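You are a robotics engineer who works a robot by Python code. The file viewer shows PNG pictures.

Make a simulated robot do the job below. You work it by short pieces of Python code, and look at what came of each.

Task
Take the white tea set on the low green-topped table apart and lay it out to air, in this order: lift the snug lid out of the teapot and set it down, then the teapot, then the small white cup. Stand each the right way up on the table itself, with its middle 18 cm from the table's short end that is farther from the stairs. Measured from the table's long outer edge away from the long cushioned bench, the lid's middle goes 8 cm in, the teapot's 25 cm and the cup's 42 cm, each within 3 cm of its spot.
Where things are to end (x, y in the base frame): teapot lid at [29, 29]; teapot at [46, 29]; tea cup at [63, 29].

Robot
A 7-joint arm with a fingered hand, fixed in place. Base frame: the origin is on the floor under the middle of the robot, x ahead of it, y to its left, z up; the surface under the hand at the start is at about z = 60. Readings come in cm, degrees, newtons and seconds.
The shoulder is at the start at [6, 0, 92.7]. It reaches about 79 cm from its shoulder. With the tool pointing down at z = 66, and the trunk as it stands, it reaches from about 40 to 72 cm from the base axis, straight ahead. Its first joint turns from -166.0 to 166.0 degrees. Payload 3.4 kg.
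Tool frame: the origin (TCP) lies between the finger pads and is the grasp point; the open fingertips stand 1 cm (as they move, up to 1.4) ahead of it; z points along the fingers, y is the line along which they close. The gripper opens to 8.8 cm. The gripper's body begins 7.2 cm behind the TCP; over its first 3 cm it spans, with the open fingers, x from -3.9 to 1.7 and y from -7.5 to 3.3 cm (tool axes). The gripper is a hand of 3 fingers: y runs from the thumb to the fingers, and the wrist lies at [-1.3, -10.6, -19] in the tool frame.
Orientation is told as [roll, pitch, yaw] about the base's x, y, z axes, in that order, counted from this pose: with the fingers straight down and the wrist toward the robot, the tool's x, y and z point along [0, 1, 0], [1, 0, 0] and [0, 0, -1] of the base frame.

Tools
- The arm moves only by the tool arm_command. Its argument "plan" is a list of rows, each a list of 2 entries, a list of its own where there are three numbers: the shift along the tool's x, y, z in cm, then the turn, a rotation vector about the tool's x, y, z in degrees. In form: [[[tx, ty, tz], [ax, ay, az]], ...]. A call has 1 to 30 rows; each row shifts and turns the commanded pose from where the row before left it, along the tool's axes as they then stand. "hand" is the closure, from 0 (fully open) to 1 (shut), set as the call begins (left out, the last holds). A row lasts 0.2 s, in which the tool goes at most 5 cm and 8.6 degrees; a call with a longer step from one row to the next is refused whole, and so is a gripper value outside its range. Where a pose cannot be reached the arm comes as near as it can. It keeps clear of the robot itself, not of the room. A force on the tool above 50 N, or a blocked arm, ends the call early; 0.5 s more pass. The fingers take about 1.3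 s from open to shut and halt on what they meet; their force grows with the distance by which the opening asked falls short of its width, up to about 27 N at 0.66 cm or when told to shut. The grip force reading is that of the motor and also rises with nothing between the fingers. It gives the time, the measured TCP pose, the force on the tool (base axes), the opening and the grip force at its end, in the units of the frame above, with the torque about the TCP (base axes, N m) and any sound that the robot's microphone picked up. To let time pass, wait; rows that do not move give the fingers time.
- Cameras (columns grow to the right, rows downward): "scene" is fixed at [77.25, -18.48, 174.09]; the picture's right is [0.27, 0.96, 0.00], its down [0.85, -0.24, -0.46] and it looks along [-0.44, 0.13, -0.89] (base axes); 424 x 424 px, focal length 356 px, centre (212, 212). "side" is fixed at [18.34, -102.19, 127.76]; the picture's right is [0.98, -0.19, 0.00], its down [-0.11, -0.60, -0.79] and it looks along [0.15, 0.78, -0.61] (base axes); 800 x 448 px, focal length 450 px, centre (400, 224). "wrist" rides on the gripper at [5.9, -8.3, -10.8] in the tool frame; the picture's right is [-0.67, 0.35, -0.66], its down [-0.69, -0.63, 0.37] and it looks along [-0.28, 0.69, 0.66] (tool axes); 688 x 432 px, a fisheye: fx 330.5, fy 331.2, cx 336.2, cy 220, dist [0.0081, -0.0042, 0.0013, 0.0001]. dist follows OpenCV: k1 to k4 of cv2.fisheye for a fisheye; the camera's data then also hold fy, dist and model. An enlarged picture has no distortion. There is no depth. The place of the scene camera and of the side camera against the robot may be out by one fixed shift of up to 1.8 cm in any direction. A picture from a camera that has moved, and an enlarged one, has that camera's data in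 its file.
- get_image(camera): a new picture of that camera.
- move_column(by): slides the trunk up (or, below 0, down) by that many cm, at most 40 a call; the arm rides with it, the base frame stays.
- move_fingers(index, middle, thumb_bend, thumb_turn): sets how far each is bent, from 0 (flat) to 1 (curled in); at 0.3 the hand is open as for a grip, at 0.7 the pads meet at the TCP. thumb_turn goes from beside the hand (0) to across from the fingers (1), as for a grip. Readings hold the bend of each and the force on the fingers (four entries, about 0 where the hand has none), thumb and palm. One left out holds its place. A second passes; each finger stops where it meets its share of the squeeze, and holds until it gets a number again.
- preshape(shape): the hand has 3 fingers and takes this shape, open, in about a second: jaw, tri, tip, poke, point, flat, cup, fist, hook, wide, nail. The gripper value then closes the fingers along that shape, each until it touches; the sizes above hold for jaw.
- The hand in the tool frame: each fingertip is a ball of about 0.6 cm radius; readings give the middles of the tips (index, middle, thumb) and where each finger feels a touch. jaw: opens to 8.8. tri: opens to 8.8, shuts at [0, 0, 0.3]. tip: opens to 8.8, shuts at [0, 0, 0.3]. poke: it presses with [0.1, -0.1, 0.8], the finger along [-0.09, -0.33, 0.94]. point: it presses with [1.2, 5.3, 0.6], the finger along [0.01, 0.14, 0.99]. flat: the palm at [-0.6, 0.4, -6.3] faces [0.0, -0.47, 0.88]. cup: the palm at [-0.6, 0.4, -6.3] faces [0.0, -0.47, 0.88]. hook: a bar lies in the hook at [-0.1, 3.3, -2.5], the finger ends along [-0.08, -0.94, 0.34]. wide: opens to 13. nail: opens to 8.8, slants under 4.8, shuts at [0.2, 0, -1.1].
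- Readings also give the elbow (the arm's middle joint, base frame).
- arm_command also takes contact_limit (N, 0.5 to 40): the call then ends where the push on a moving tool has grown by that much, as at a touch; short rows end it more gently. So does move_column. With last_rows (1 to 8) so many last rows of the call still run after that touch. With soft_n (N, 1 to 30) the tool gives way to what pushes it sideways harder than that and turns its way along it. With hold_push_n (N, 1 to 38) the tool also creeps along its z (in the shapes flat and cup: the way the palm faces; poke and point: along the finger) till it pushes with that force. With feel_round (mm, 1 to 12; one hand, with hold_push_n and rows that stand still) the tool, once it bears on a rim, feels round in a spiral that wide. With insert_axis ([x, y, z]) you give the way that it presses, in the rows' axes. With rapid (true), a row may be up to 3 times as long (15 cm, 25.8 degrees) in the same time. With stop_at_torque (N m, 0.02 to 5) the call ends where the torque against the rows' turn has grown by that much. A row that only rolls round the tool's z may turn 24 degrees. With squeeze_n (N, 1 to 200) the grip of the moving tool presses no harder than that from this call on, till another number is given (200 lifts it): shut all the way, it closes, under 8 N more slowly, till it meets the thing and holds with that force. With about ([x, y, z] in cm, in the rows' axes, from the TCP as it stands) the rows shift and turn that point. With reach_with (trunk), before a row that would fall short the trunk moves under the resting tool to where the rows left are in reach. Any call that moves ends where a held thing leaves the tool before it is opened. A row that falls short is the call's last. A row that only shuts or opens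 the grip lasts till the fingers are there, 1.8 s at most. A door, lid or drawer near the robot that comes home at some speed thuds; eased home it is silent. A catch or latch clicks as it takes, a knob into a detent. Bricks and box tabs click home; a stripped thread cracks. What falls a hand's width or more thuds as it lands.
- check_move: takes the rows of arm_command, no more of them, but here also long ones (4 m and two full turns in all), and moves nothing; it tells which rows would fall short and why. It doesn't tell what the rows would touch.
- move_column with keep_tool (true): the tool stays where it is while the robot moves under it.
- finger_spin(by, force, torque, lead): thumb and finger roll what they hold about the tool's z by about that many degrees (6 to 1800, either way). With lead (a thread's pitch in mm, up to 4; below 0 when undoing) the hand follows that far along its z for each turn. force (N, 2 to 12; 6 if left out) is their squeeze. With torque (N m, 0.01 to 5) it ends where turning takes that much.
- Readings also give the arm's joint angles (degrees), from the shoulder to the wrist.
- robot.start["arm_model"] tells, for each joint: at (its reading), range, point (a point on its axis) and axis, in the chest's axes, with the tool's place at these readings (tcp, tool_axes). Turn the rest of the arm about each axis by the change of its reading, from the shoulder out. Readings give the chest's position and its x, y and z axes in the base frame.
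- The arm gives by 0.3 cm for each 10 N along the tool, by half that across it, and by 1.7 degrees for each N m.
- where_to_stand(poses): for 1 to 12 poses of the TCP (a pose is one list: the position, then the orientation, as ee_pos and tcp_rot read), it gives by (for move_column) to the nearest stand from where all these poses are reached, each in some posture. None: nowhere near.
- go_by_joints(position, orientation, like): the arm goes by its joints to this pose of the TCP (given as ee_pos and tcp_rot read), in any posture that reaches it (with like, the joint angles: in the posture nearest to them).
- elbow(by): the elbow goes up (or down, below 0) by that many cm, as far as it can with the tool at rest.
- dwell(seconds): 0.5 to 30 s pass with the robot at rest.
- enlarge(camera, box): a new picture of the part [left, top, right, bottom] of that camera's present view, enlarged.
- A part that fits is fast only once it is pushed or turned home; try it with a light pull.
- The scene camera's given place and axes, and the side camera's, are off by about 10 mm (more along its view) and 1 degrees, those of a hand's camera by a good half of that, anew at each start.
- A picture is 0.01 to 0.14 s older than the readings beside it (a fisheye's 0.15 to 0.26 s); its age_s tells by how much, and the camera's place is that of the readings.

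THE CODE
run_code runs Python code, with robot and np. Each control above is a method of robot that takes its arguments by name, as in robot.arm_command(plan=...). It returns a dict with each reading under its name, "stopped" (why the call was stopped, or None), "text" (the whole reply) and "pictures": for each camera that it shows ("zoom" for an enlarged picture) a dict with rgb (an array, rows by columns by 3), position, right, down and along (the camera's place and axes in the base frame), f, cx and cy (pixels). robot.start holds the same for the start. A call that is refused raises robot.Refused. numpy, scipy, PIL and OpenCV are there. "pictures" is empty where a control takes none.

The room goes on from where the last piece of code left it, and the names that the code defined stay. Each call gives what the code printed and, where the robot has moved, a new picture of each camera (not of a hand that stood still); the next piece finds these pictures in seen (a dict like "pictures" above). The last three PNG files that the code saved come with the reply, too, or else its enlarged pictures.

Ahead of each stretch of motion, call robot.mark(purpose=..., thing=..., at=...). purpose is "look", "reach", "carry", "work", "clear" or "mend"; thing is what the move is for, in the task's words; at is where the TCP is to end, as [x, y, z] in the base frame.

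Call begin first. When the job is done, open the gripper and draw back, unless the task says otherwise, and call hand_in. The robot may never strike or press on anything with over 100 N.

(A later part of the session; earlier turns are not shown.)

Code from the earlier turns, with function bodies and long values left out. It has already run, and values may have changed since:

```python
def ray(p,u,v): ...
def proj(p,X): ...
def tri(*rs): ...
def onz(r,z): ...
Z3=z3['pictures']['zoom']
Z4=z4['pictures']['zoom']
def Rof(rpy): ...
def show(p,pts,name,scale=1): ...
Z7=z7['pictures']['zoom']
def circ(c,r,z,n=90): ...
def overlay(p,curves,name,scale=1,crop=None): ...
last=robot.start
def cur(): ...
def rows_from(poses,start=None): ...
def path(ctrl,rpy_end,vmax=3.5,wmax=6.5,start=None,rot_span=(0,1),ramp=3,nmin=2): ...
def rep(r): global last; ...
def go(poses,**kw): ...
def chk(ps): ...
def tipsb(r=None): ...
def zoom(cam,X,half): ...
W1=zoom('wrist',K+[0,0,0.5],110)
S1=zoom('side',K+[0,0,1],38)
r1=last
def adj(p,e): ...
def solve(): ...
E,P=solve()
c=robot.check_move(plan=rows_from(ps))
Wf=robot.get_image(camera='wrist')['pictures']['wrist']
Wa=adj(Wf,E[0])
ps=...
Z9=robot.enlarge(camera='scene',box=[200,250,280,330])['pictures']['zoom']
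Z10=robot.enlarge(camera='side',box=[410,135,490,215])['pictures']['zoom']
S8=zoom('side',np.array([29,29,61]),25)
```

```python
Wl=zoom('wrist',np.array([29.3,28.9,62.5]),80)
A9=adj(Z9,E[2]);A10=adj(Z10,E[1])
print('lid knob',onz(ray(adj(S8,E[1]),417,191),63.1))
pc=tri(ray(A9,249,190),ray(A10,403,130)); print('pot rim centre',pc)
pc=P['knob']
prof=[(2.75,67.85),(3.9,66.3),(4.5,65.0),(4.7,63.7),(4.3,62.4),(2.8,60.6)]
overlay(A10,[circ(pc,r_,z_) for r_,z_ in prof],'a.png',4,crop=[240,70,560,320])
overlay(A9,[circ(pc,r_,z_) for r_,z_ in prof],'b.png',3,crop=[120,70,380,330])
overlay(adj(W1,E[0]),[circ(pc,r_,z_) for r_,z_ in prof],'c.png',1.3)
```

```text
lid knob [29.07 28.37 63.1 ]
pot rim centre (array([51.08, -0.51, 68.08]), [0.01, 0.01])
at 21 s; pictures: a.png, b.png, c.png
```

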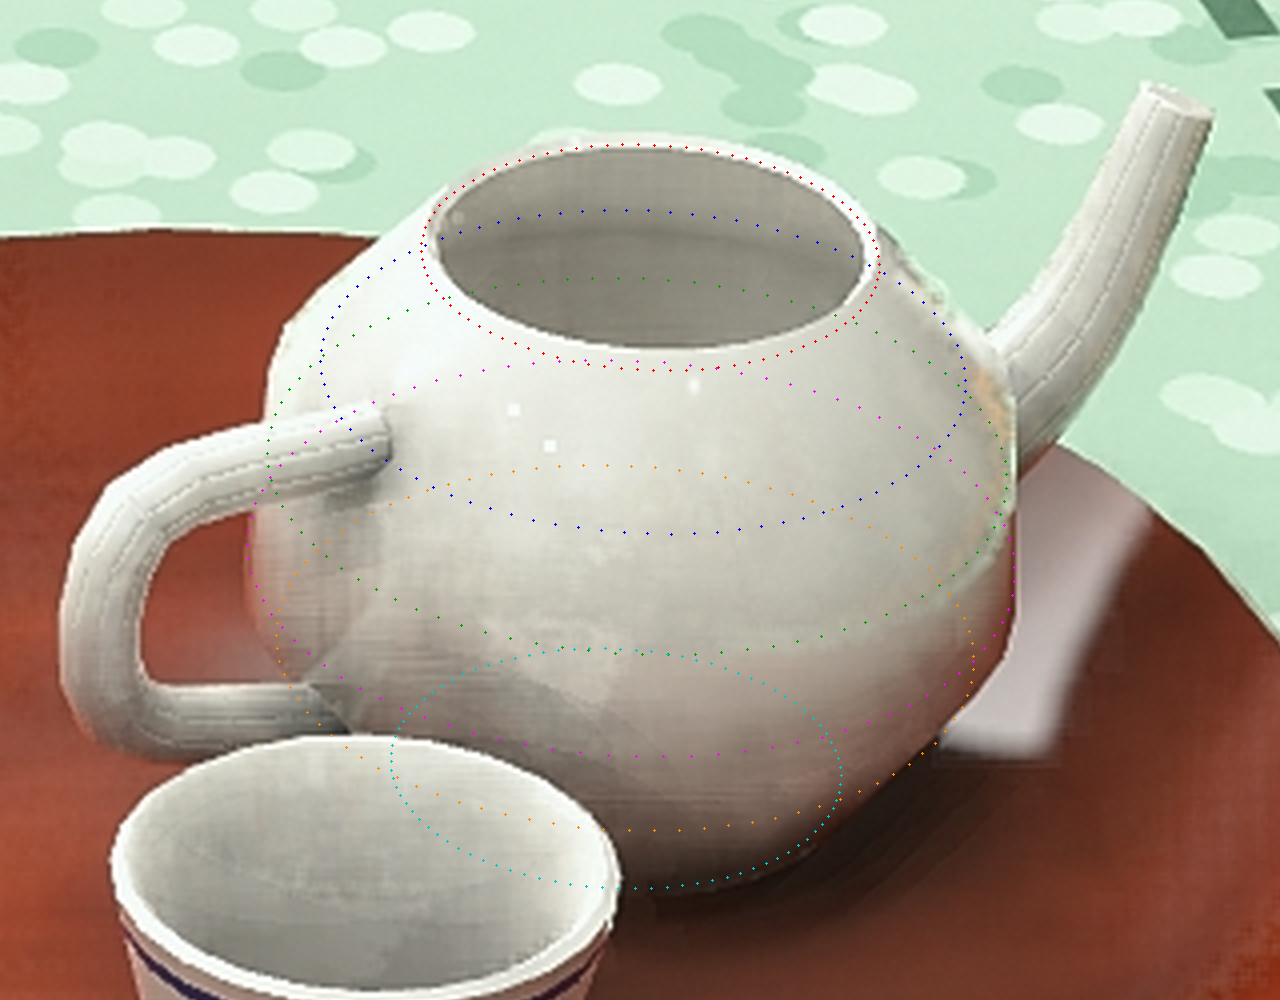

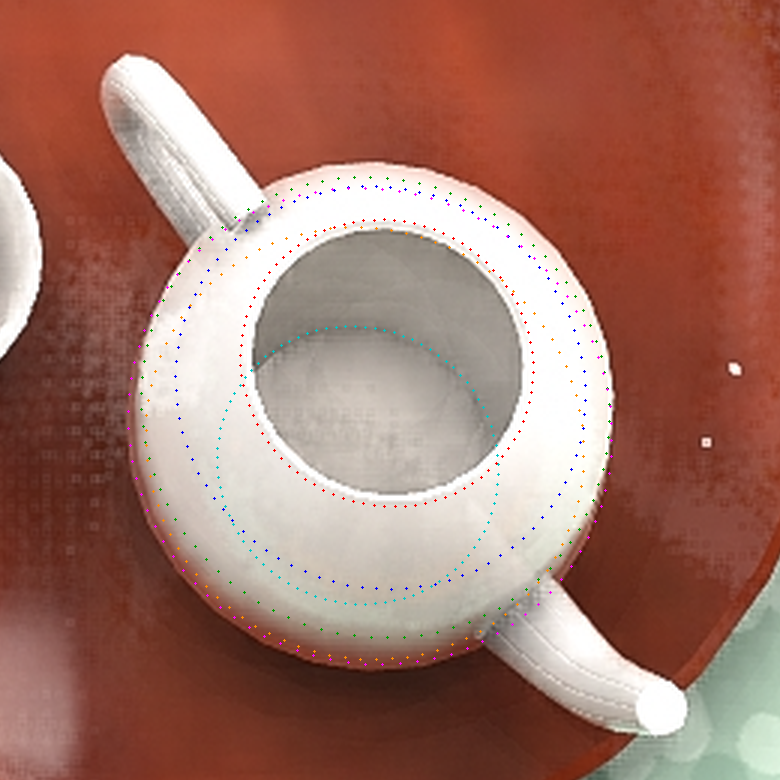

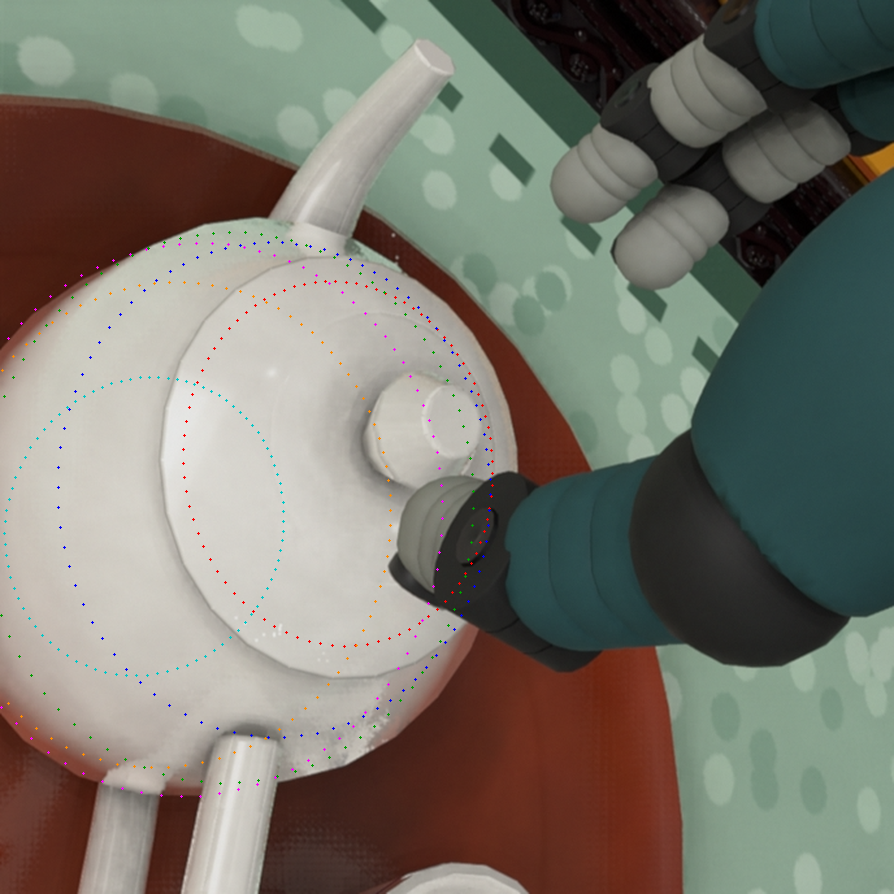

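```python
def totool(pic,uv,rd,x=0.0):
    o,d=ray(pic,*uv); R=Rof(rd['tcp_rot']); o=R.T@(o-np.array(rd['ee_pos'])); d=R.T@d
    return o+d*(x-o[0])/d[0]
A7=adj(Z7,E[1])
for n,uv,x in [('tip',(398,541),0),('IP',(425,483),-.7),('IPc',(416,478),0),('MCP',(450,373),0),('base',(487,280),0),('mtip',(734,531),-.94),('mDIP',(760,486),-1.6),('mPIP',(764,405),-1.9),('mMCP',(685,288),-1.6)]:
    print('jaw',n,totool(A7,np.array(uv)/1.5,robot.start,x))
A8=adj(S8,E[1])
for n,uv,x in [('tip',(272,243),-.1),('IP',(310,204),-.8),('MCP',(323,117),-.1),('mtip',(535,104),-.9)]:
    print('wide',n,totool(A8,uv,last,x))
A1=adj(S1,E[1])
for n,uv,x in [('tip',(527,312),0),('IP',(517,265),-.7),('MCP',(506,166),0)]:
    print('half',n,totool(A1,np.array(uv)/1.5,r1,x))
overlay(A7,[],'a.png',3,crop=[220,100,560,400])
overlay(A8,[],'b.png',3,crop=[220,0,580,300])
```

```text
jaw tip [-0.   -5.    0.11]
jaw IP [-0.7  -4.49 -1.8 ]
jaw IPc [ 0.   -4.56 -1.71]
jaw MCP [ 0.   -3.71 -4.66]
jaw base [ 0.   -2.78 -7.2 ]
jaw mtip [-0.94  4.96  0.26]
jaw mDIP [-1.6   5.36 -1.27]
jaw mPIP [-1.9   5.1  -3.74]
jaw mMCP [-1.6   2.51 -7.1 ]
wide tip [-0.1  -7.44 -0.96]
wide IP [-0.8  -6.09 -2.05]
wide MCP [-0.1  -4.23 -4.37]
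wide mtip [-0.9   6.5  -0.75]
half tip [ 0.   -2.88  0.32]
half IP [-0.7  -3.48 -1.63]
half MCP [ 0.   -3.75 -4.47]
at 21 s; pictures: a.png, b.png
```

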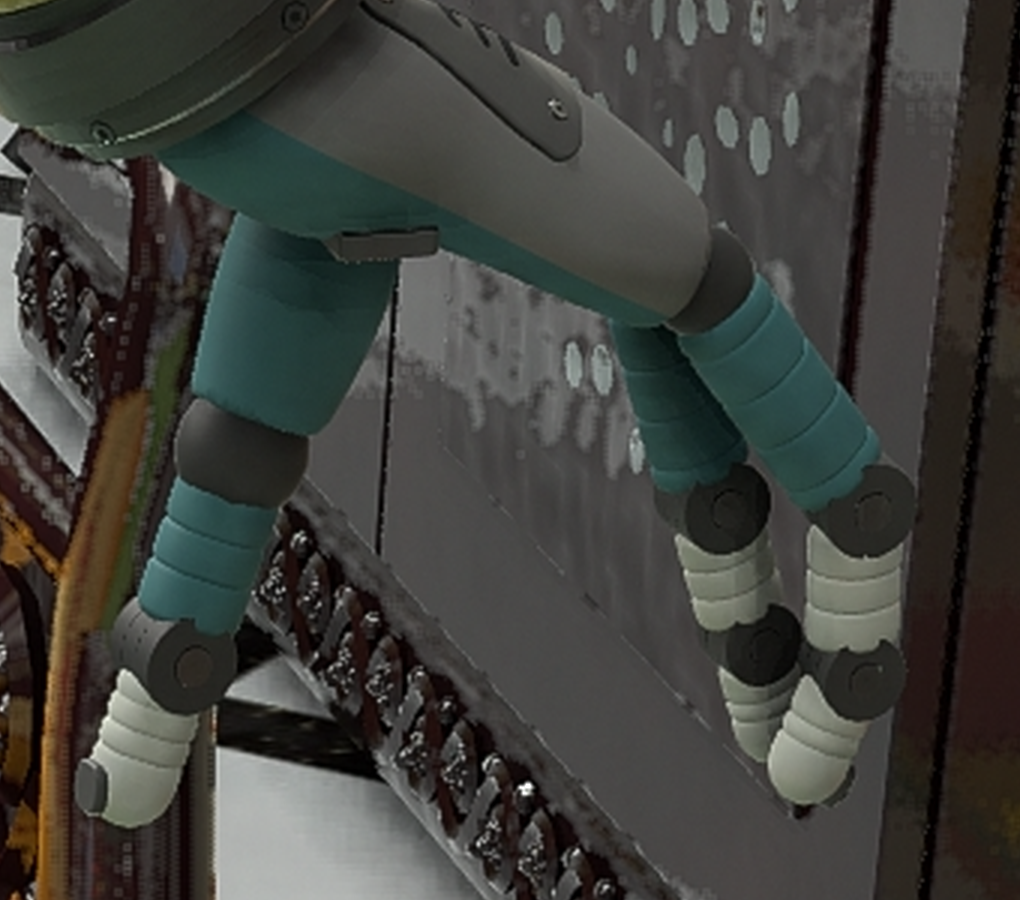

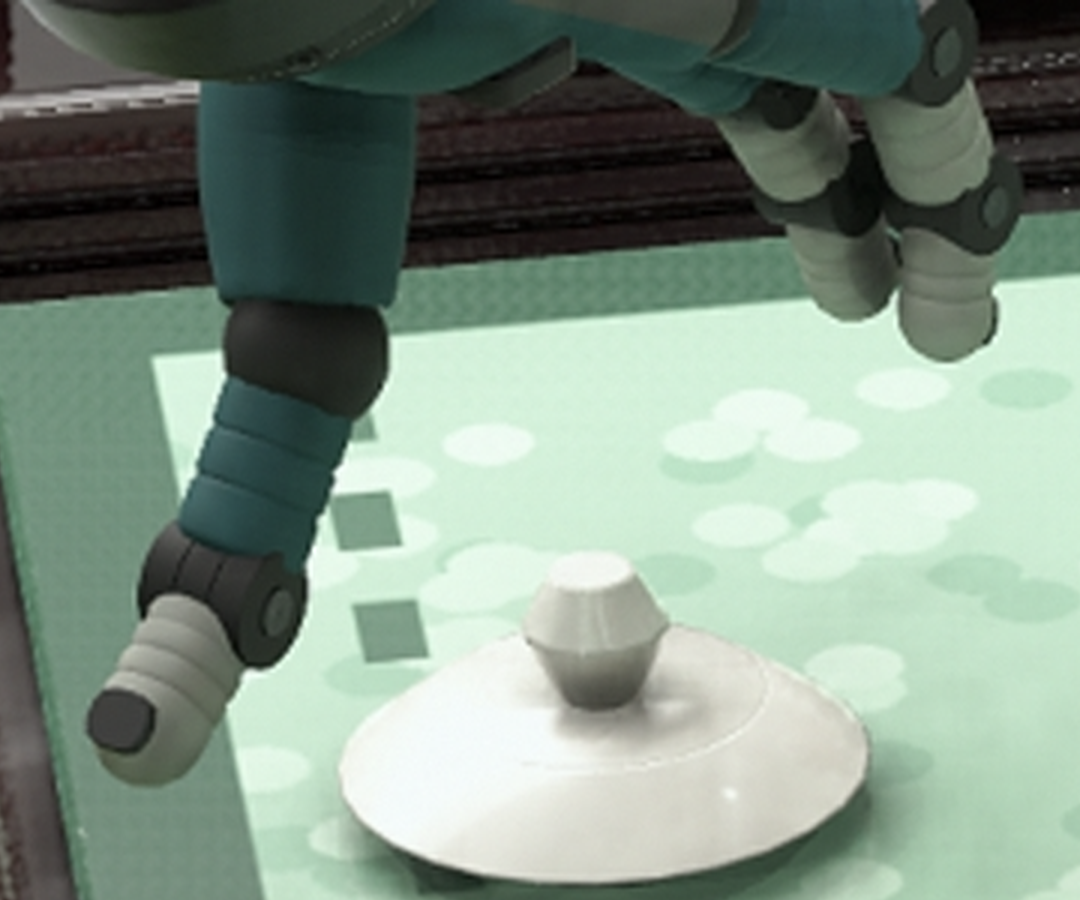

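```python
OP=(0,-12,105)
ps=path([(29.0,28.8,71.5),(40,14,76),(51.0,-0.68,76.5),(51.0,-0.68,69.5)],OP,vmax=3.8,wmax=7,ramp=3,rot_span=(0.08,0.85))
print(np.array([p for p,_ in ps]))
c=robot.check_move(plan=rows_from(ps+[(np.array([51,-.68,63.6]),Rof(OP)),(np.array([51,-.68,68]),Rof(OP)),(np.array([46,29,68]),Rof((0,-12,105))),(np.array([46,29,62.8]),Rof((0,-12,105)))])); print(c['text'])
if 'every row is in reach' in c['text']:
    robot.mark(purpose='reach',thing='teapot',at=[51.0,-0.68,63.6])
    r=go(ps)
    S9=zoom('side',np.array([51,-.5,68]),45); W9=zoom('wrist',np.array([51,-.5,66.0]),170)
    overlay(adj(S9,E[1]),[circ(pc,2.75,68.05),circ(pc,4.75,63.2),tipsb()],'a.png',1.5)
    overlay(adj(W9,E[0]),[circ(pc,2.75,68.05),circ(pc,4.75,63.2),tipsb()],'b.png',1.3)
    print(tipsb())
```

```text
[[28.84 29.12 64.17]
 [29.16 28.66 66.53]
 [30.2  27.22 69.69]
 [31.85 24.97 72.01]
 [33.84 22.29 73.45]
 [35.95 19.44 74.31]
 [38.09 16.57 75.01]
 [40.25 13.68 75.56]
 [42.42 10.78 75.95]
 [44.6   7.87 76.2 ]
 [46.78  4.95 76.2 ]
 [48.9   2.12 75.38]
 [50.52 -0.03 73.02]
 [50.95 -0.62 70.71]
 [51.   -0.68 69.5 ]]
every row is in reach
fingertips at the last pose, as now bent (base frame): [[43.7, 35.1, 65.3], [45.1, 35.6, 65.2], [47.8, 22.1, 62.4]]
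clock: 24.5
ee_pos: [50.92, -0.81, 69.73]
tcp_rot: [0.1, -11.6, 105.1]
wrist_force: [0.0, 0.1, -1.4]
torque: [0.01, 0.0, 0.03]
opening: 12.98
grip_force: 0.0
shape: wide
bend: [0.13, 0.15, 0.0, 1.0]
finger forces: [0.0, 0.0, 0.1, 0.0, 0.0, 0.1]
fingertips: [[0.41, 7.11, -1.22], [-0.91, 7.08, -1.17], [0.03, -7.14, -1.29]]
joint angles: [50.2, 92.3, 81.3, 63.2, -39.3, 85.8, -97.9]
elbow: [25.17, -17.77, 90.92]
joints allow a turn about the tool's z of: [290.0, -70.0]
trunk travel left (down, up): [-40.0, 19.0]
chest position: [-0.03, -0.01, 92.14]
chest axes: [[1.0, 0.0, -0.0006], [0.0, 1.0, -0.0001], [0.0006, 0.0001, 1.0]]
[array([48.78,  5.57, 72.36]), array([50.06,  5.9 , 72.3 ]), array([52.78, -7.82, 69.56])]
at 25 s; pictures: scene, wrist, side, a.png, b.png
```

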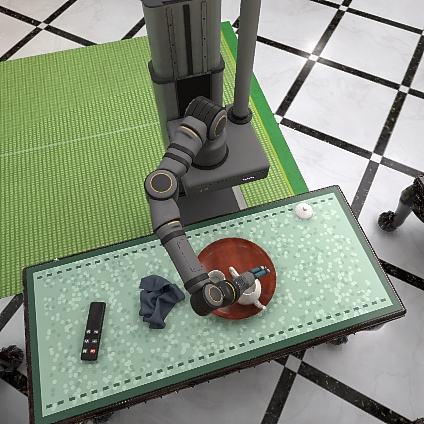

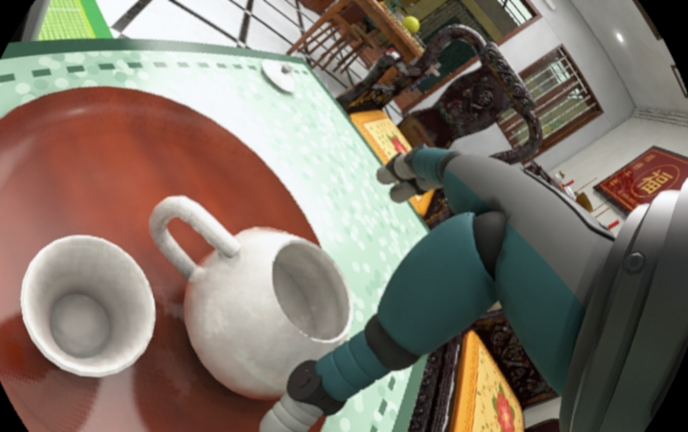

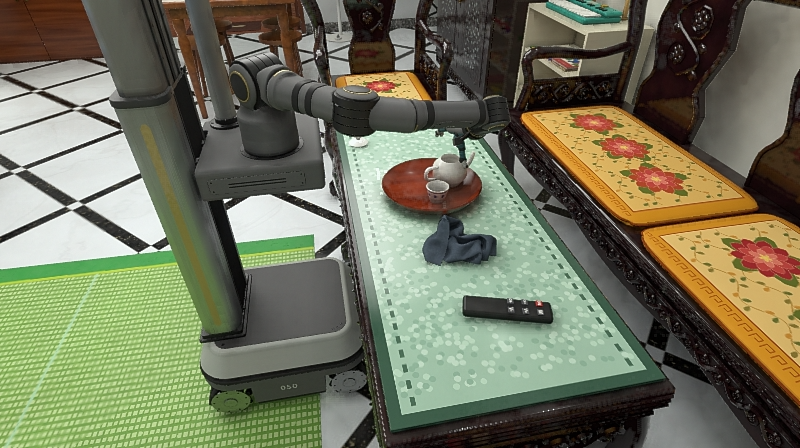

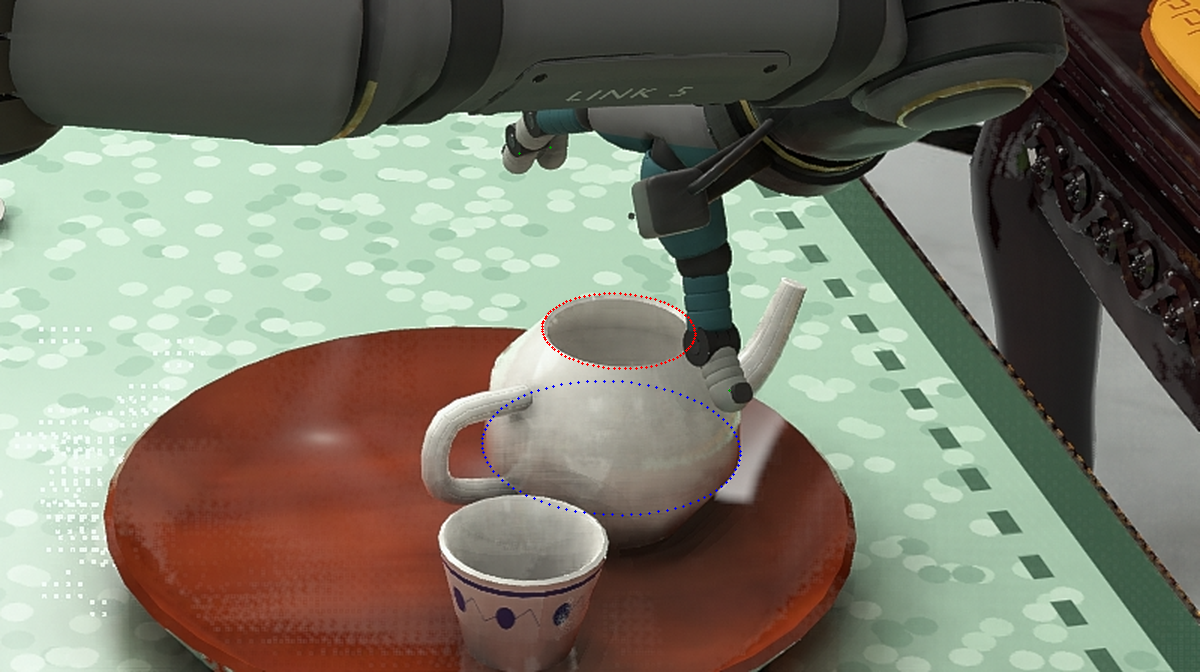

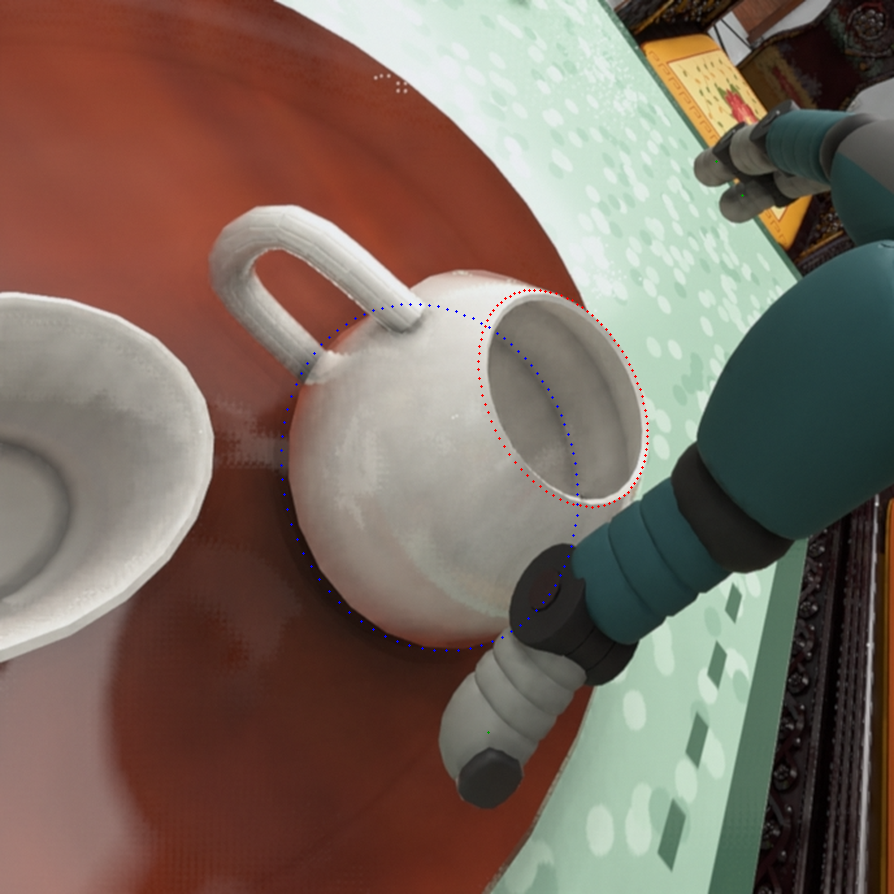

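```python
robot.mark(purpose='reach',thing='teapot',at=[51.0,-0.68,63.7])
r=go(path([(51.0,-0.68,67),(51.0,-0.68,63.7)],OP,vmax=1.5,ramp=2),contact_limit=4)
if not r['stopped']:
    r=rep(robot.arm_command(plan=[[[0,0,0],[0,0,0]]],hand=1.0,squeeze_n=14))
print(tipsb())
S10=zoom('side',np.array([51,-.5,66]),45); W10=zoom('wrist',np.array([51,-.5,65.0]),200); C10=zoom('scene',np.array([51,-.5,65.0]),36)
```

```text
clock: 28.1
ee_pos: [50.98, -0.63, 63.77]
tcp_rot: [-0.2, -12.1, 105.2]
wrist_force: [0.1, -0.4, -0.3]
torque: [0.01, -0.04, -0.01]
opening: 12.98
grip_force: 0.0
shape: wide
bend: [0.13, 0.15, 0.0, 1.0]
finger forces: [0.1, 0.0, 0.1, 0.0, 0.0, 0.0]
fingertips: [[0.41, 7.11, -1.22], [-0.91, 7.08, -1.17], [0.03, -7.14, -1.29]]
joint angles: [47.5, 100.0, 80.0, 57.2, -43.8, 84.1, -103.2]
elbow: [25.85, -16.56, 87.55]
joints allow a turn about the tool's z of: [280.0, -40.0]
trunk travel left (down, up): [-40.0, 19.0]
chest position: [0.06, -0.01, 92.78]
chest axes: [[1.0, 0.0, -0.0006], [0.0, 1.0, -0.0001], [0.0006, 0.0001, 1.0]]
clock: 29.9
ee_pos: [50.99, -0.63, 63.78]
tcp_rot: [-0.2, -12.2, 105.2]
wrist_force: [0.2, 0.1, 0.4]
mean force: [-0.12, 0.47, 0.16]
torque: [0.03, 0.01, 0.03]
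opening: 9.73
grip_force: 8.0
shape: wide
bend: [0.25, 0.29, 0.14, 0.98]
finger forces: [0.3, 0.2, 0.0, 0.0, 0.6, 0.0]
fingertips: [[0.52, 5.65, -0.15], [-0.91, 5.06, 0.28], [0.06, -5.41, -0.12]]
touch: [-, -, [0.2, -3.65, -3.34]]
joint angles: [47.4, 100.0, 80.0, 57.2, -43.8, 84.1, -103.2]
elbow: [25.85, -16.56, 87.55]
joints allow a turn about the tool's z of: [280.0, -40.0]
trunk travel left (down, up): [-40.0, 19.0]
chest position: [0.06, -0.01, 92.78]
chest axes: [[1.0, 0.0, -0.0006], [0.0, 1.0, -0.0001], [0.0006, 0.0001, 1.0]]
[array([49.05,  4.53, 65.12]), array([50.56,  4.44, 64.58]), array([52.32, -5.77, 62.75])]
at 30 s; pictures: scene, wrist, side, 081_zoom.png, 083_zoom.png, 085_zoom.png
```

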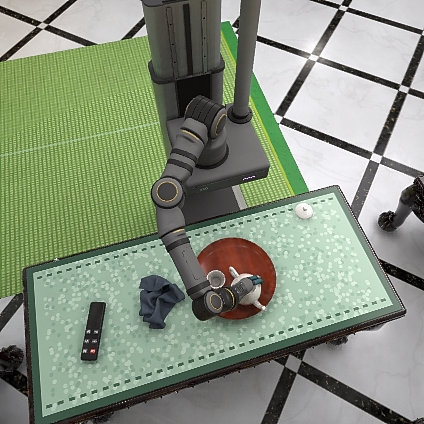

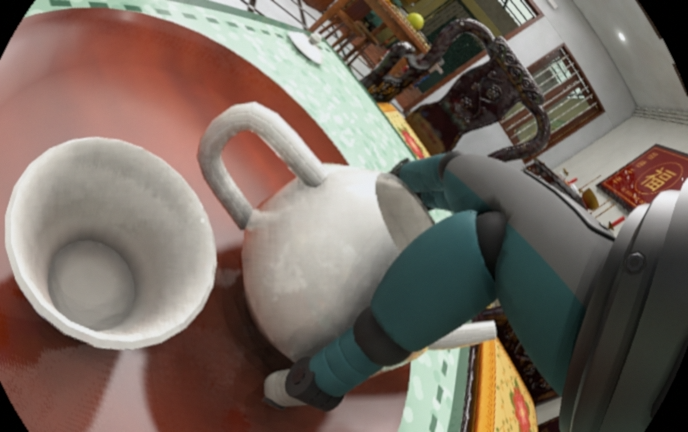

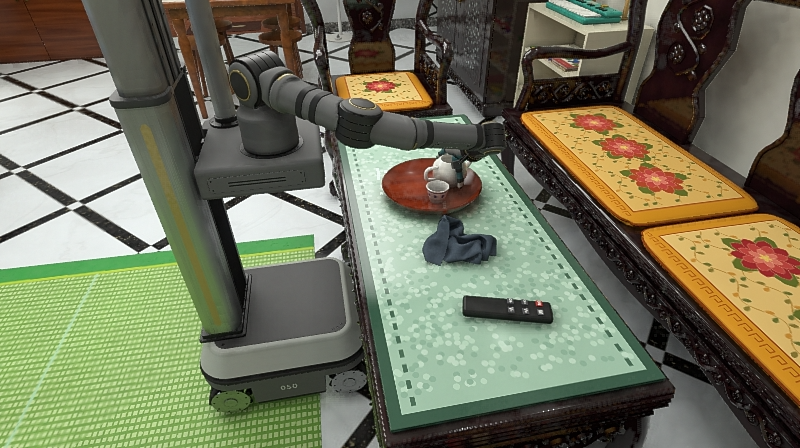

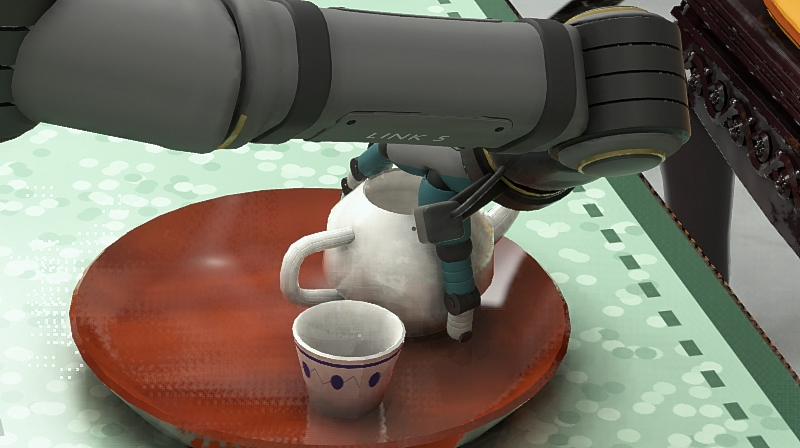

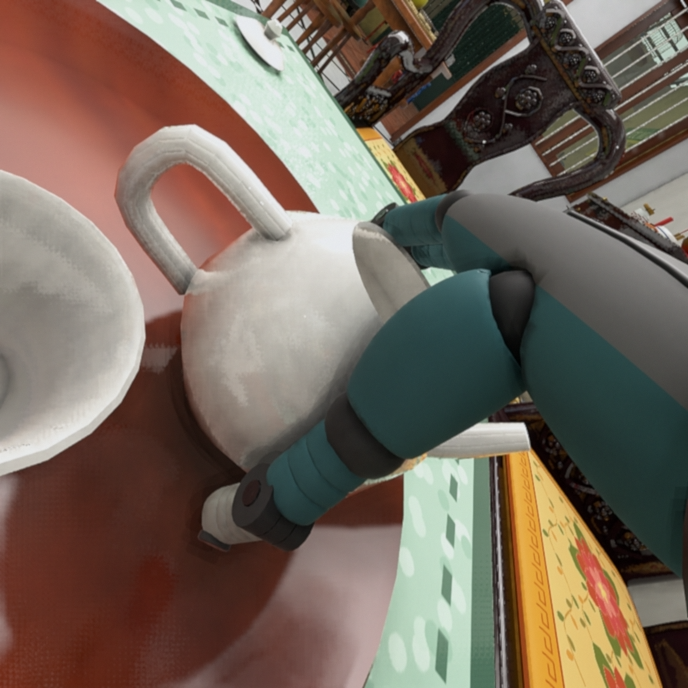

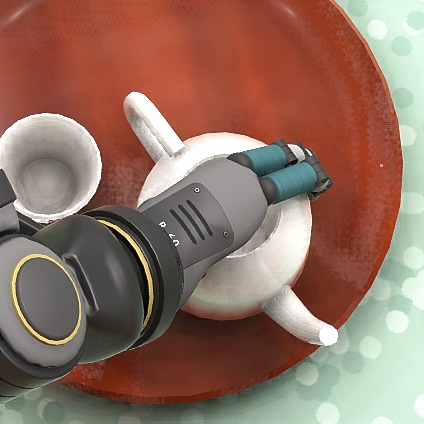

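```python
r=rep(robot.dwell(seconds=0.5))
print(tipsb())
```

```text
clock: 30.4
ee_pos: [50.98, -0.62, 63.82]
tcp_rot: [-0.1, -12.2, 105.2]
wrist_force: [0.3, 0.7, 2.1]
mean force: [0.2, 0.16, 1.14]
torque: [0.11, 0.06, -0.02]
opening: 9.52
grip_force: 14.5
shape: wide
bend: [0.3, 0.31, 0.38, 0.98]
finger forces: [8.1, 4.1, 0.0, 0.1, 11.1, 0.1]
fingertips: [[0.46, 5.19, -0.16], [-0.83, 4.9, 0.29], [-0.07, -4.85, 0.13]]
touch: [[0.6, 4.68, -1.52], [-0.89, 4.6, 0.22], [0.16, -4.4, -0.75]]
joint angles: [47.4, 100.0, 80.1, 57.1, -43.7, 84.2, -103.2]
elbow: [25.85, -16.56, 87.55]
trunk travel left (down, up): [-40.0, 19.0]
chest position: [0.05, -0.01, 92.78]
chest axes: [[1.0, 0.0, -0.0006], [0.0, 1.0, -0.0001], [0.0006, 0.0001, 1.0]]
[array([49.21,  4.12, 65.07]), array([50.51,  4.28, 64.57]), array([52.28, -5.15, 62.67])]
at 30 s; pictures: scene, wrist, side
```

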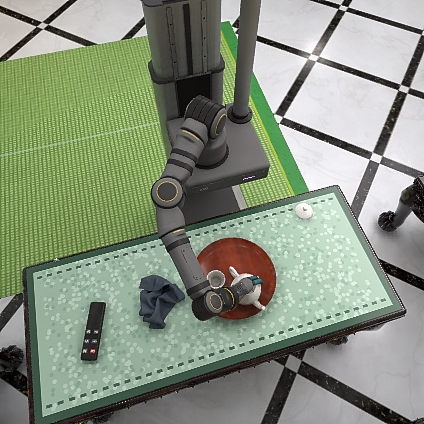

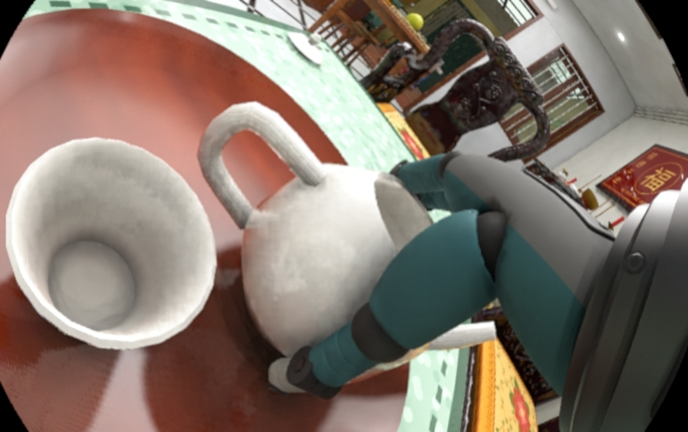

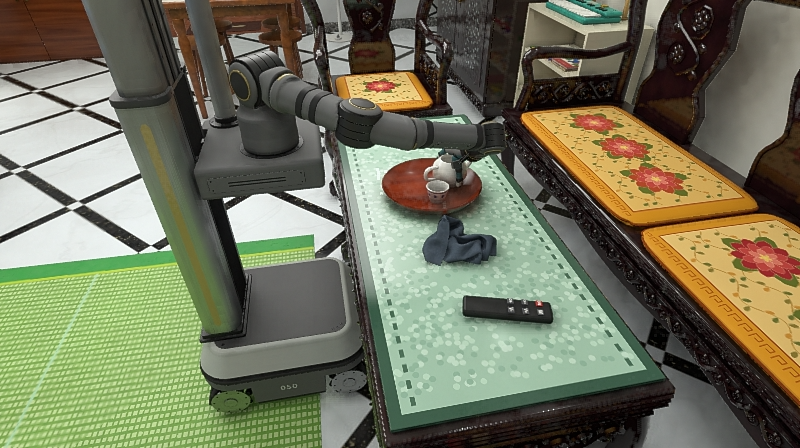

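```python
robot.mark(purpose='carry',thing='teapot',at=[46,28.85,63.1])
p,R=cur(); o=last['tcp_rot']
ps=path([p+[0,0,1.5],p+[0,0,3.5]],o,vmax=1.0,ramp=3)
r=go(ps)
S11=zoom('side',np.array([51,-.5,68]),45); W11=zoom('wrist',np.array([51,-.5,68.0]),200)
dz=np.array(last['ee_pos'])-p
overlay(adj(S11,E[1]),[circ(pc+dz,2.75,68.05+dz[2]),circ(pc+dz,4.72,63.2+dz[2]),circ(pc+dz,2.85,60.55+dz[2]),[P['spout']+dz]],'a.png',1.5)
overlay(adj(W11,E[0]),[circ(pc+dz,2.75,68.05+dz[2]),circ(pc+dz,4.72,63.2+dz[2]),circ(pc+dz,2.85,60.55+dz[2]),[P['spout']+dz]],'b.png',1.3)
```

```text
clock: 32.2
ee_pos: [51.01, -0.57, 67.17]
tcp_rot: [-0.1, -12.1, 105.1]
wrist_force: [-0.5, 0.0, -2.1]
torque: [-0.03, 0.01, -0.03]
opening: 8.26
grip_force: 13.5
shape: wide
bend: [0.3, 0.31, 0.38, 0.97]
finger forces: [10.3, 5.9, 0.0, 0.0, 16.3, 0.1]
fingertips: [[0.49, 5.24, -0.04], [-0.81, 4.83, 0.23], [-0.07, -4.85, 0.13]]
touch: [[0.56, 4.63, -1.35], [-0.89, 4.51, 0.33], [0.05, -4.49, -0.56]]
joint angles: [49.2, 96.1, 81.1, 61.2, -41.8, 84.9, -99.9]
elbow: [25.48, -17.59, 89.28]
joints allow a turn about the tool's z of: [290.0, -70.0]
trunk travel left (down, up): [-40.0, 19.0]
chest position: [0.07, -0.01, 92.78]
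chest axes: [[1.0, 0.0, -0.0008], [0.0, 1.0, -0.0001], [0.0008, 0.0001, 1.0]]
at 32 s; pictures: scene, wrist, side, a.png, b.png
```

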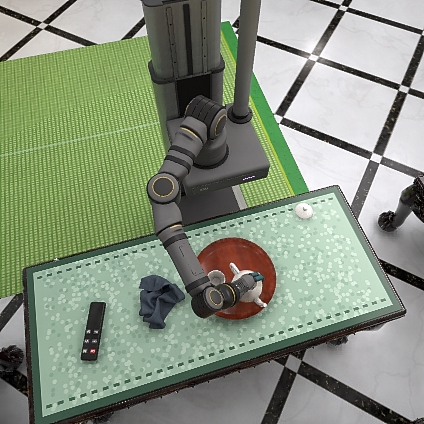

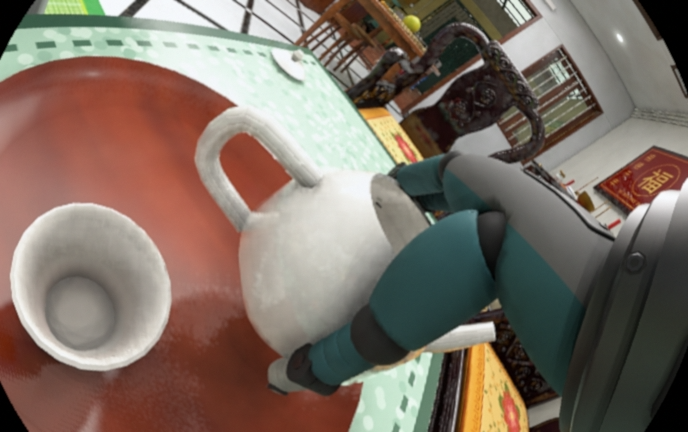

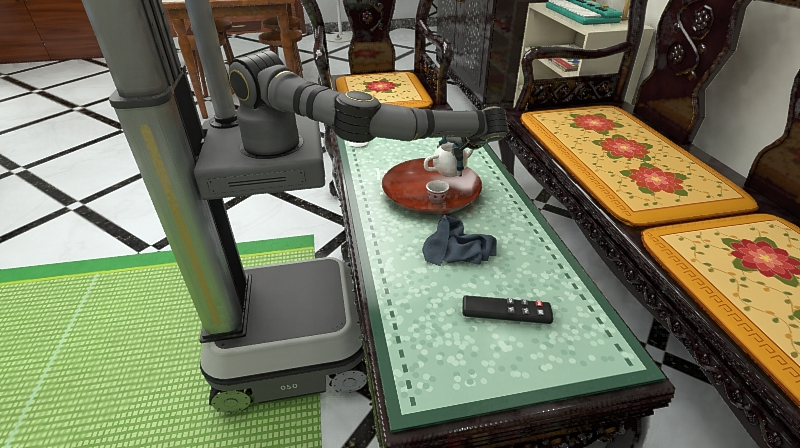

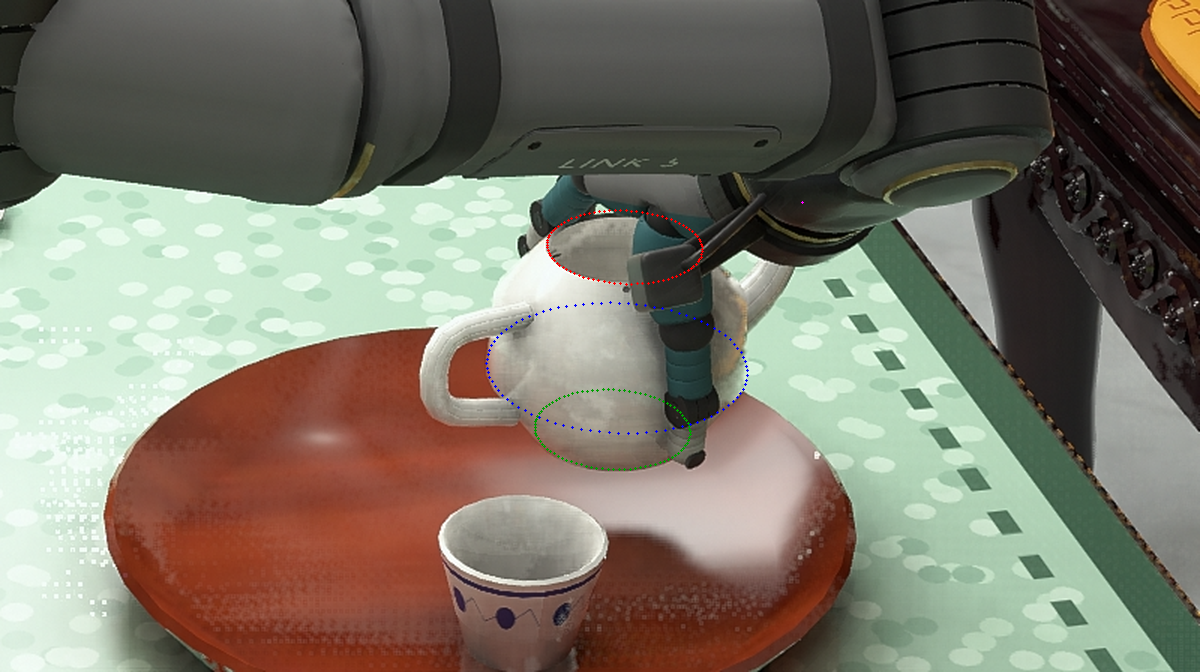

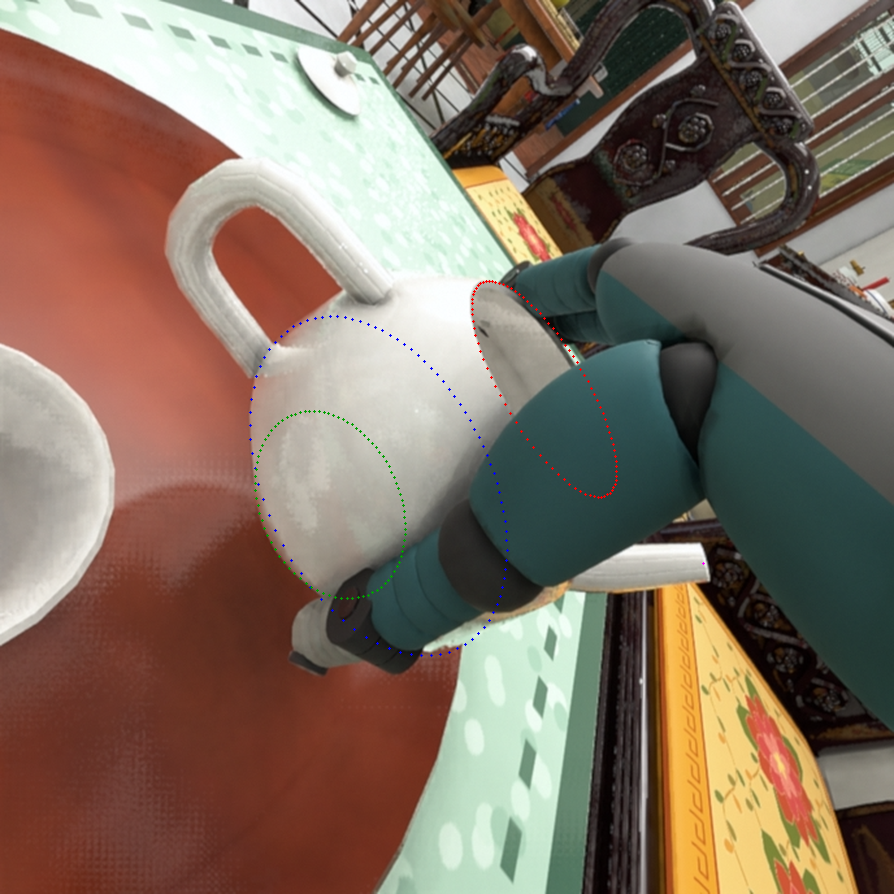

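```python
OP2=(0,-12,100)
ps=path([(50.7,1.5,69.8),(48,16,69.8),(45.95,28.85,68.5),(45.95,28.85,64.3)],OP2,vmax=3.0,ramp=4)
print(np.array([p for p,_ in ps]))
c=robot.check_move(plan=rows_from(ps+[(np.array([45.95,28.85,62.8]),Rof(OP2))])); print(c['text'])
if 'every row is in reach' in c['text']:
    r=go(ps)
    if not r['stopped']:
        p,R=cur()
        ps=[(np.array([45.95,28.85,z]),Rof(OP2)) for z in np.arange(p[2]-0.25,62.4,-0.18)]
        r=go(ps,contact_limit=2.0)
    S12=zoom('side',np.array([46,29,64]),42); W12=zoom('wrist',np.array([46,29,63.0]),200); C12=zoom('scene',np.array([46,29,63.0]),40)
```

```text
[[50.94 -0.1  67.67]
 [50.75  1.01 68.45]
 [50.42  2.91 69.17]
 [49.94  5.58 69.65]
 [49.44  8.28 69.8 ]
 [48.94 10.98 69.78]
 [48.45 13.69 69.72]
 [47.98 16.4  69.61]
 [47.52 19.11 69.44]
 [47.07 21.82 69.21]
 [46.64 24.5  68.81]
 [46.24 27.01 67.78]
 [46.02 28.39 66.29]
 [45.96 28.8  64.99]
 [45.95 28.85 64.3 ]]
every row is in reach
fingertips at the last pose, as now bent (base frame): [[44.7, 33.7, 63.8], [46.1, 33.7, 63.4], [46.8, 24.1, 61.6]]
clock: 35.7
ee_pos: [46.01, 28.8, 64.09]
tcp_rot: [0.2, -12.0, 99.7]
wrist_force: [0.5, -0.5, -2.0]
torque: [0.0, -0.04, -0.01]
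opening: 8.56
grip_force: 14.5
shape: wide
bend: [0.3, 0.31, 0.38, 0.97]
finger forces: [10.6, 7.4, 0.0, 0.0, 18.2, 0.0]
fingertips: [[0.49, 5.24, -0.04], [-0.93, 4.86, 0.37], [0.09, -4.83, 0.15]]
touch: [[0.5, 4.76, -1.44], [-0.93, 4.67, 0.25], [0.16, -4.4, -0.42]]
joint angles: [26.1, 96.0, 75.8, 82.0, -48.1, 45.4, -67.1]
elbow: [30.58, -8.68, 88.97]
joints allow a turn about the tool's z of: [220.0, -60.0]
trunk travel left (down, up): [-40.0, 19.0]
chest position: [0.04, 0.0, 92.37]
chest axes: [[1.0, 0.0, -0.0008], [0.0, 1.0, -0.0007], [0.0008, 0.0007, 1.0]]
clock: 37.9
ee_pos: [46.13, 28.87, 63.08]
tcp_rot: [-0.2, -12.0, 100.2]
wrist_force: [-0.3, -0.1, -2.4]
torque: [-0.03, 0.02, 0.0]
opening: 8.61
grip_force: 13.7
shape: wide
bend: [0.31, 0.31, 0.38, 0.97]
finger forces: [10.4, 7.7, 0.1, 0.1, 18.5, 0.0]
fingertips: [[0.49, 5.24, -0.04], [-0.93, 4.86, 0.37], [0.01, -4.88, 0.08]]
touch: [[0.58, 4.71, -1.36], [-0.92, 4.5, 0.34], [0.14, -4.4, -0.42]]
joint angles: [25.7, 97.2, 75.2, 81.2, -48.2, 44.9, -68.7]
elbow: [30.46, -8.24, 88.18]
joints allow a turn about the tool's z of: [220.0, -60.0]
trunk travel left (down, up): [-39.6, 19.4]
chest position: [0.04, 0.0, 92.36]
chest axes: [[1.0, 0.0, -0.0008], [0.0, 1.0, -0.0007], [0.0008, 0.0007, 1.0]]
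stopped in row 8: the force on the tool changed by as much as was asked; the commanded pose now lies on the row's line, as far along as the tool got
at 38 s; pictures: scene, wrist, side, 099_zoom.png, 101_zoom.png, 103_zoom.png
```

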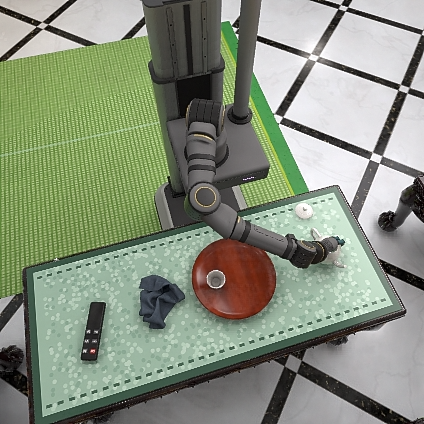

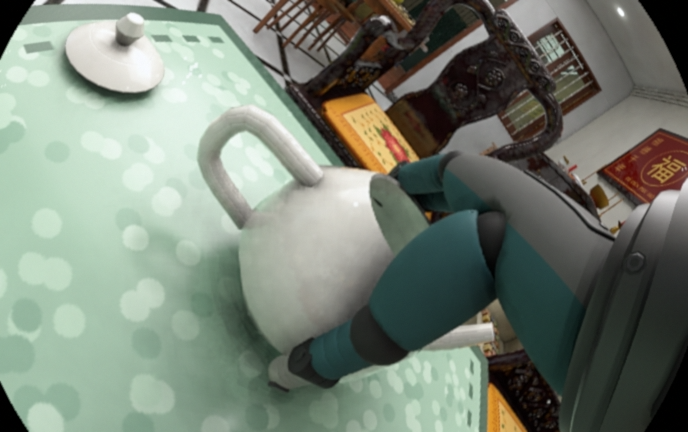

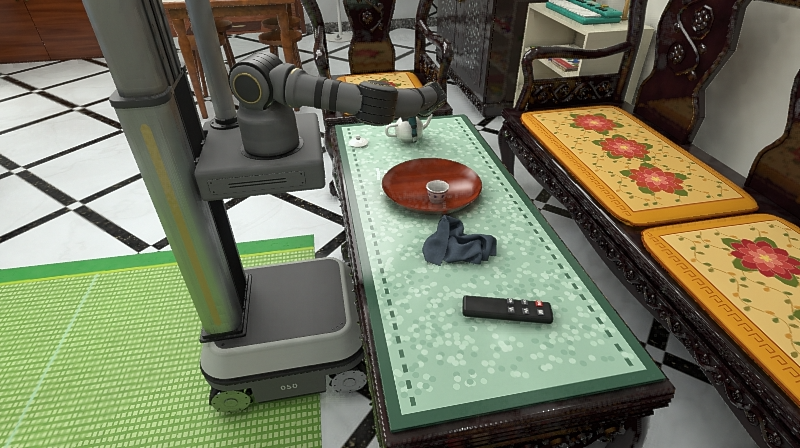

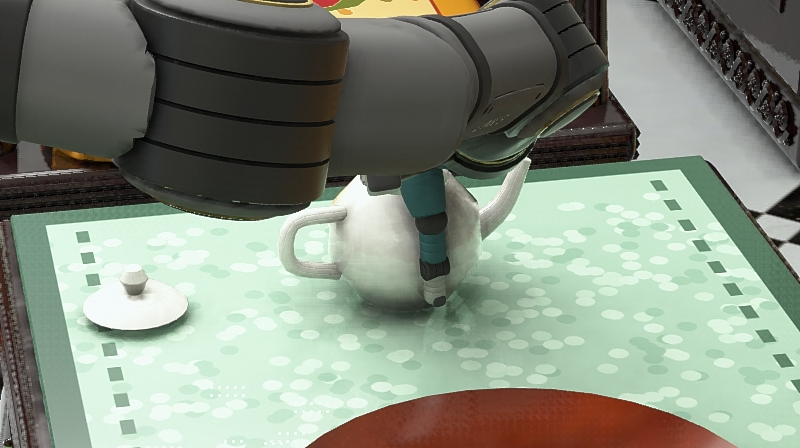

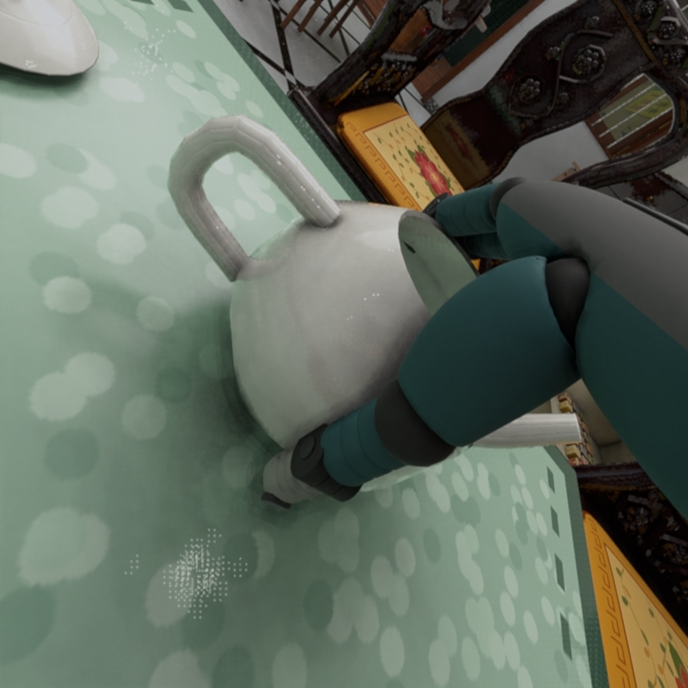

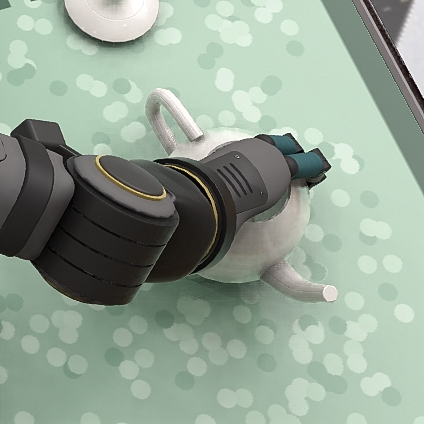

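```python
def down(d):
    p,R=cur(); return [(R.T@np.array([0,0,-d])).tolist(),[0,0,0]]
ZERO=[[0,0,0],[0,0,0]]
r=rep(robot.arm_command(plan=[down(0.13),ZERO,ZERO]))
fz=r['mean force'][2]
if fz>-1.0:
    robot.mark(purpose='clear',thing='teapot',at=[46.1,28.9,71])
    r=rep(robot.arm_command(plan=[ZERO],hand=0.0))
    W13=zoom('wrist',np.array([46,29,63.0]),200)
```

```text
clock: 38.5
ee_pos: [46.17, 28.9, 63.04]
tcp_rot: [-0.2, -11.9, 100.2]
wrist_force: [-0.7, -0.3, 0.4]
mean force: [0.21, -0.06, -0.08]
torque: [-0.04, 0.06, 0.02]
opening: 8.61
grip_force: 13.6
shape: wide
bend: [0.31, 0.31, 0.38, 0.97]
finger forces: [10.9, 7.6, 0.0, 0.0, 18.8, 0.1]
fingertips: [[0.49, 5.24, -0.04], [-0.93, 4.86, 0.37], [0.08, -4.78, 0.09]]
touch: [[0.61, 4.71, -1.43], [-0.9, 4.62, 0.34], [0.15, -4.4, -0.42]]
joint angles: [25.5, 97.3, 75.2, 80.9, -48.2, 45.0, -68.8]
elbow: [30.46, -8.03, 88.34]
joints allow a turn about the tool's z of: [220.0, -60.0]
trunk travel left (down, up): [-39.6, 19.4]
chest position: [0.03, -0.01, 92.37]
chest axes: [[1.0, 0.0, -0.0006], [0.0, 1.0, -0.0006], [0.0006, 0.0006, 1.0]]
clock: 40.2
ee_pos: [46.01, 28.99, 62.93]
tcp_rot: [-0.3, -12.0, 100.2]
wrist_force: [0.5, -0.5, 0.0]
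mean force: [0.15, -0.05, 0.55]
torque: [0.0, -0.02, -0.05]
opening: 12.97
grip_force: 0.0
shape: wide
bend: [0.13, 0.15, 0.0, 1.0]
finger forces: [0.1, 0.1, 0.0, 0.1, 0.0, 0.1]
fingertips: [[0.51, 7.18, -1.21], [-0.9, 7.09, -1.07], [0.07, -7.1, -1.32]]
joint angles: [25.7, 97.4, 75.1, 80.9, -48.2, 44.8, -69.0]
elbow: [30.83, -8.07, 88.1]
joints allow a turn about the tool's z of: [220.0, -60.0]
trunk travel left (down, up): [-39.6, 19.4]
chest position: [0.03, 0.0, 92.37]
chest axes: [[1.0, 0.0, -0.0006], [0.0, 1.0, -0.0006], [0.0006, 0.0006, 1.0]]
at 40 s; pictures: scene, wrist, side, 108_zoom.png
```

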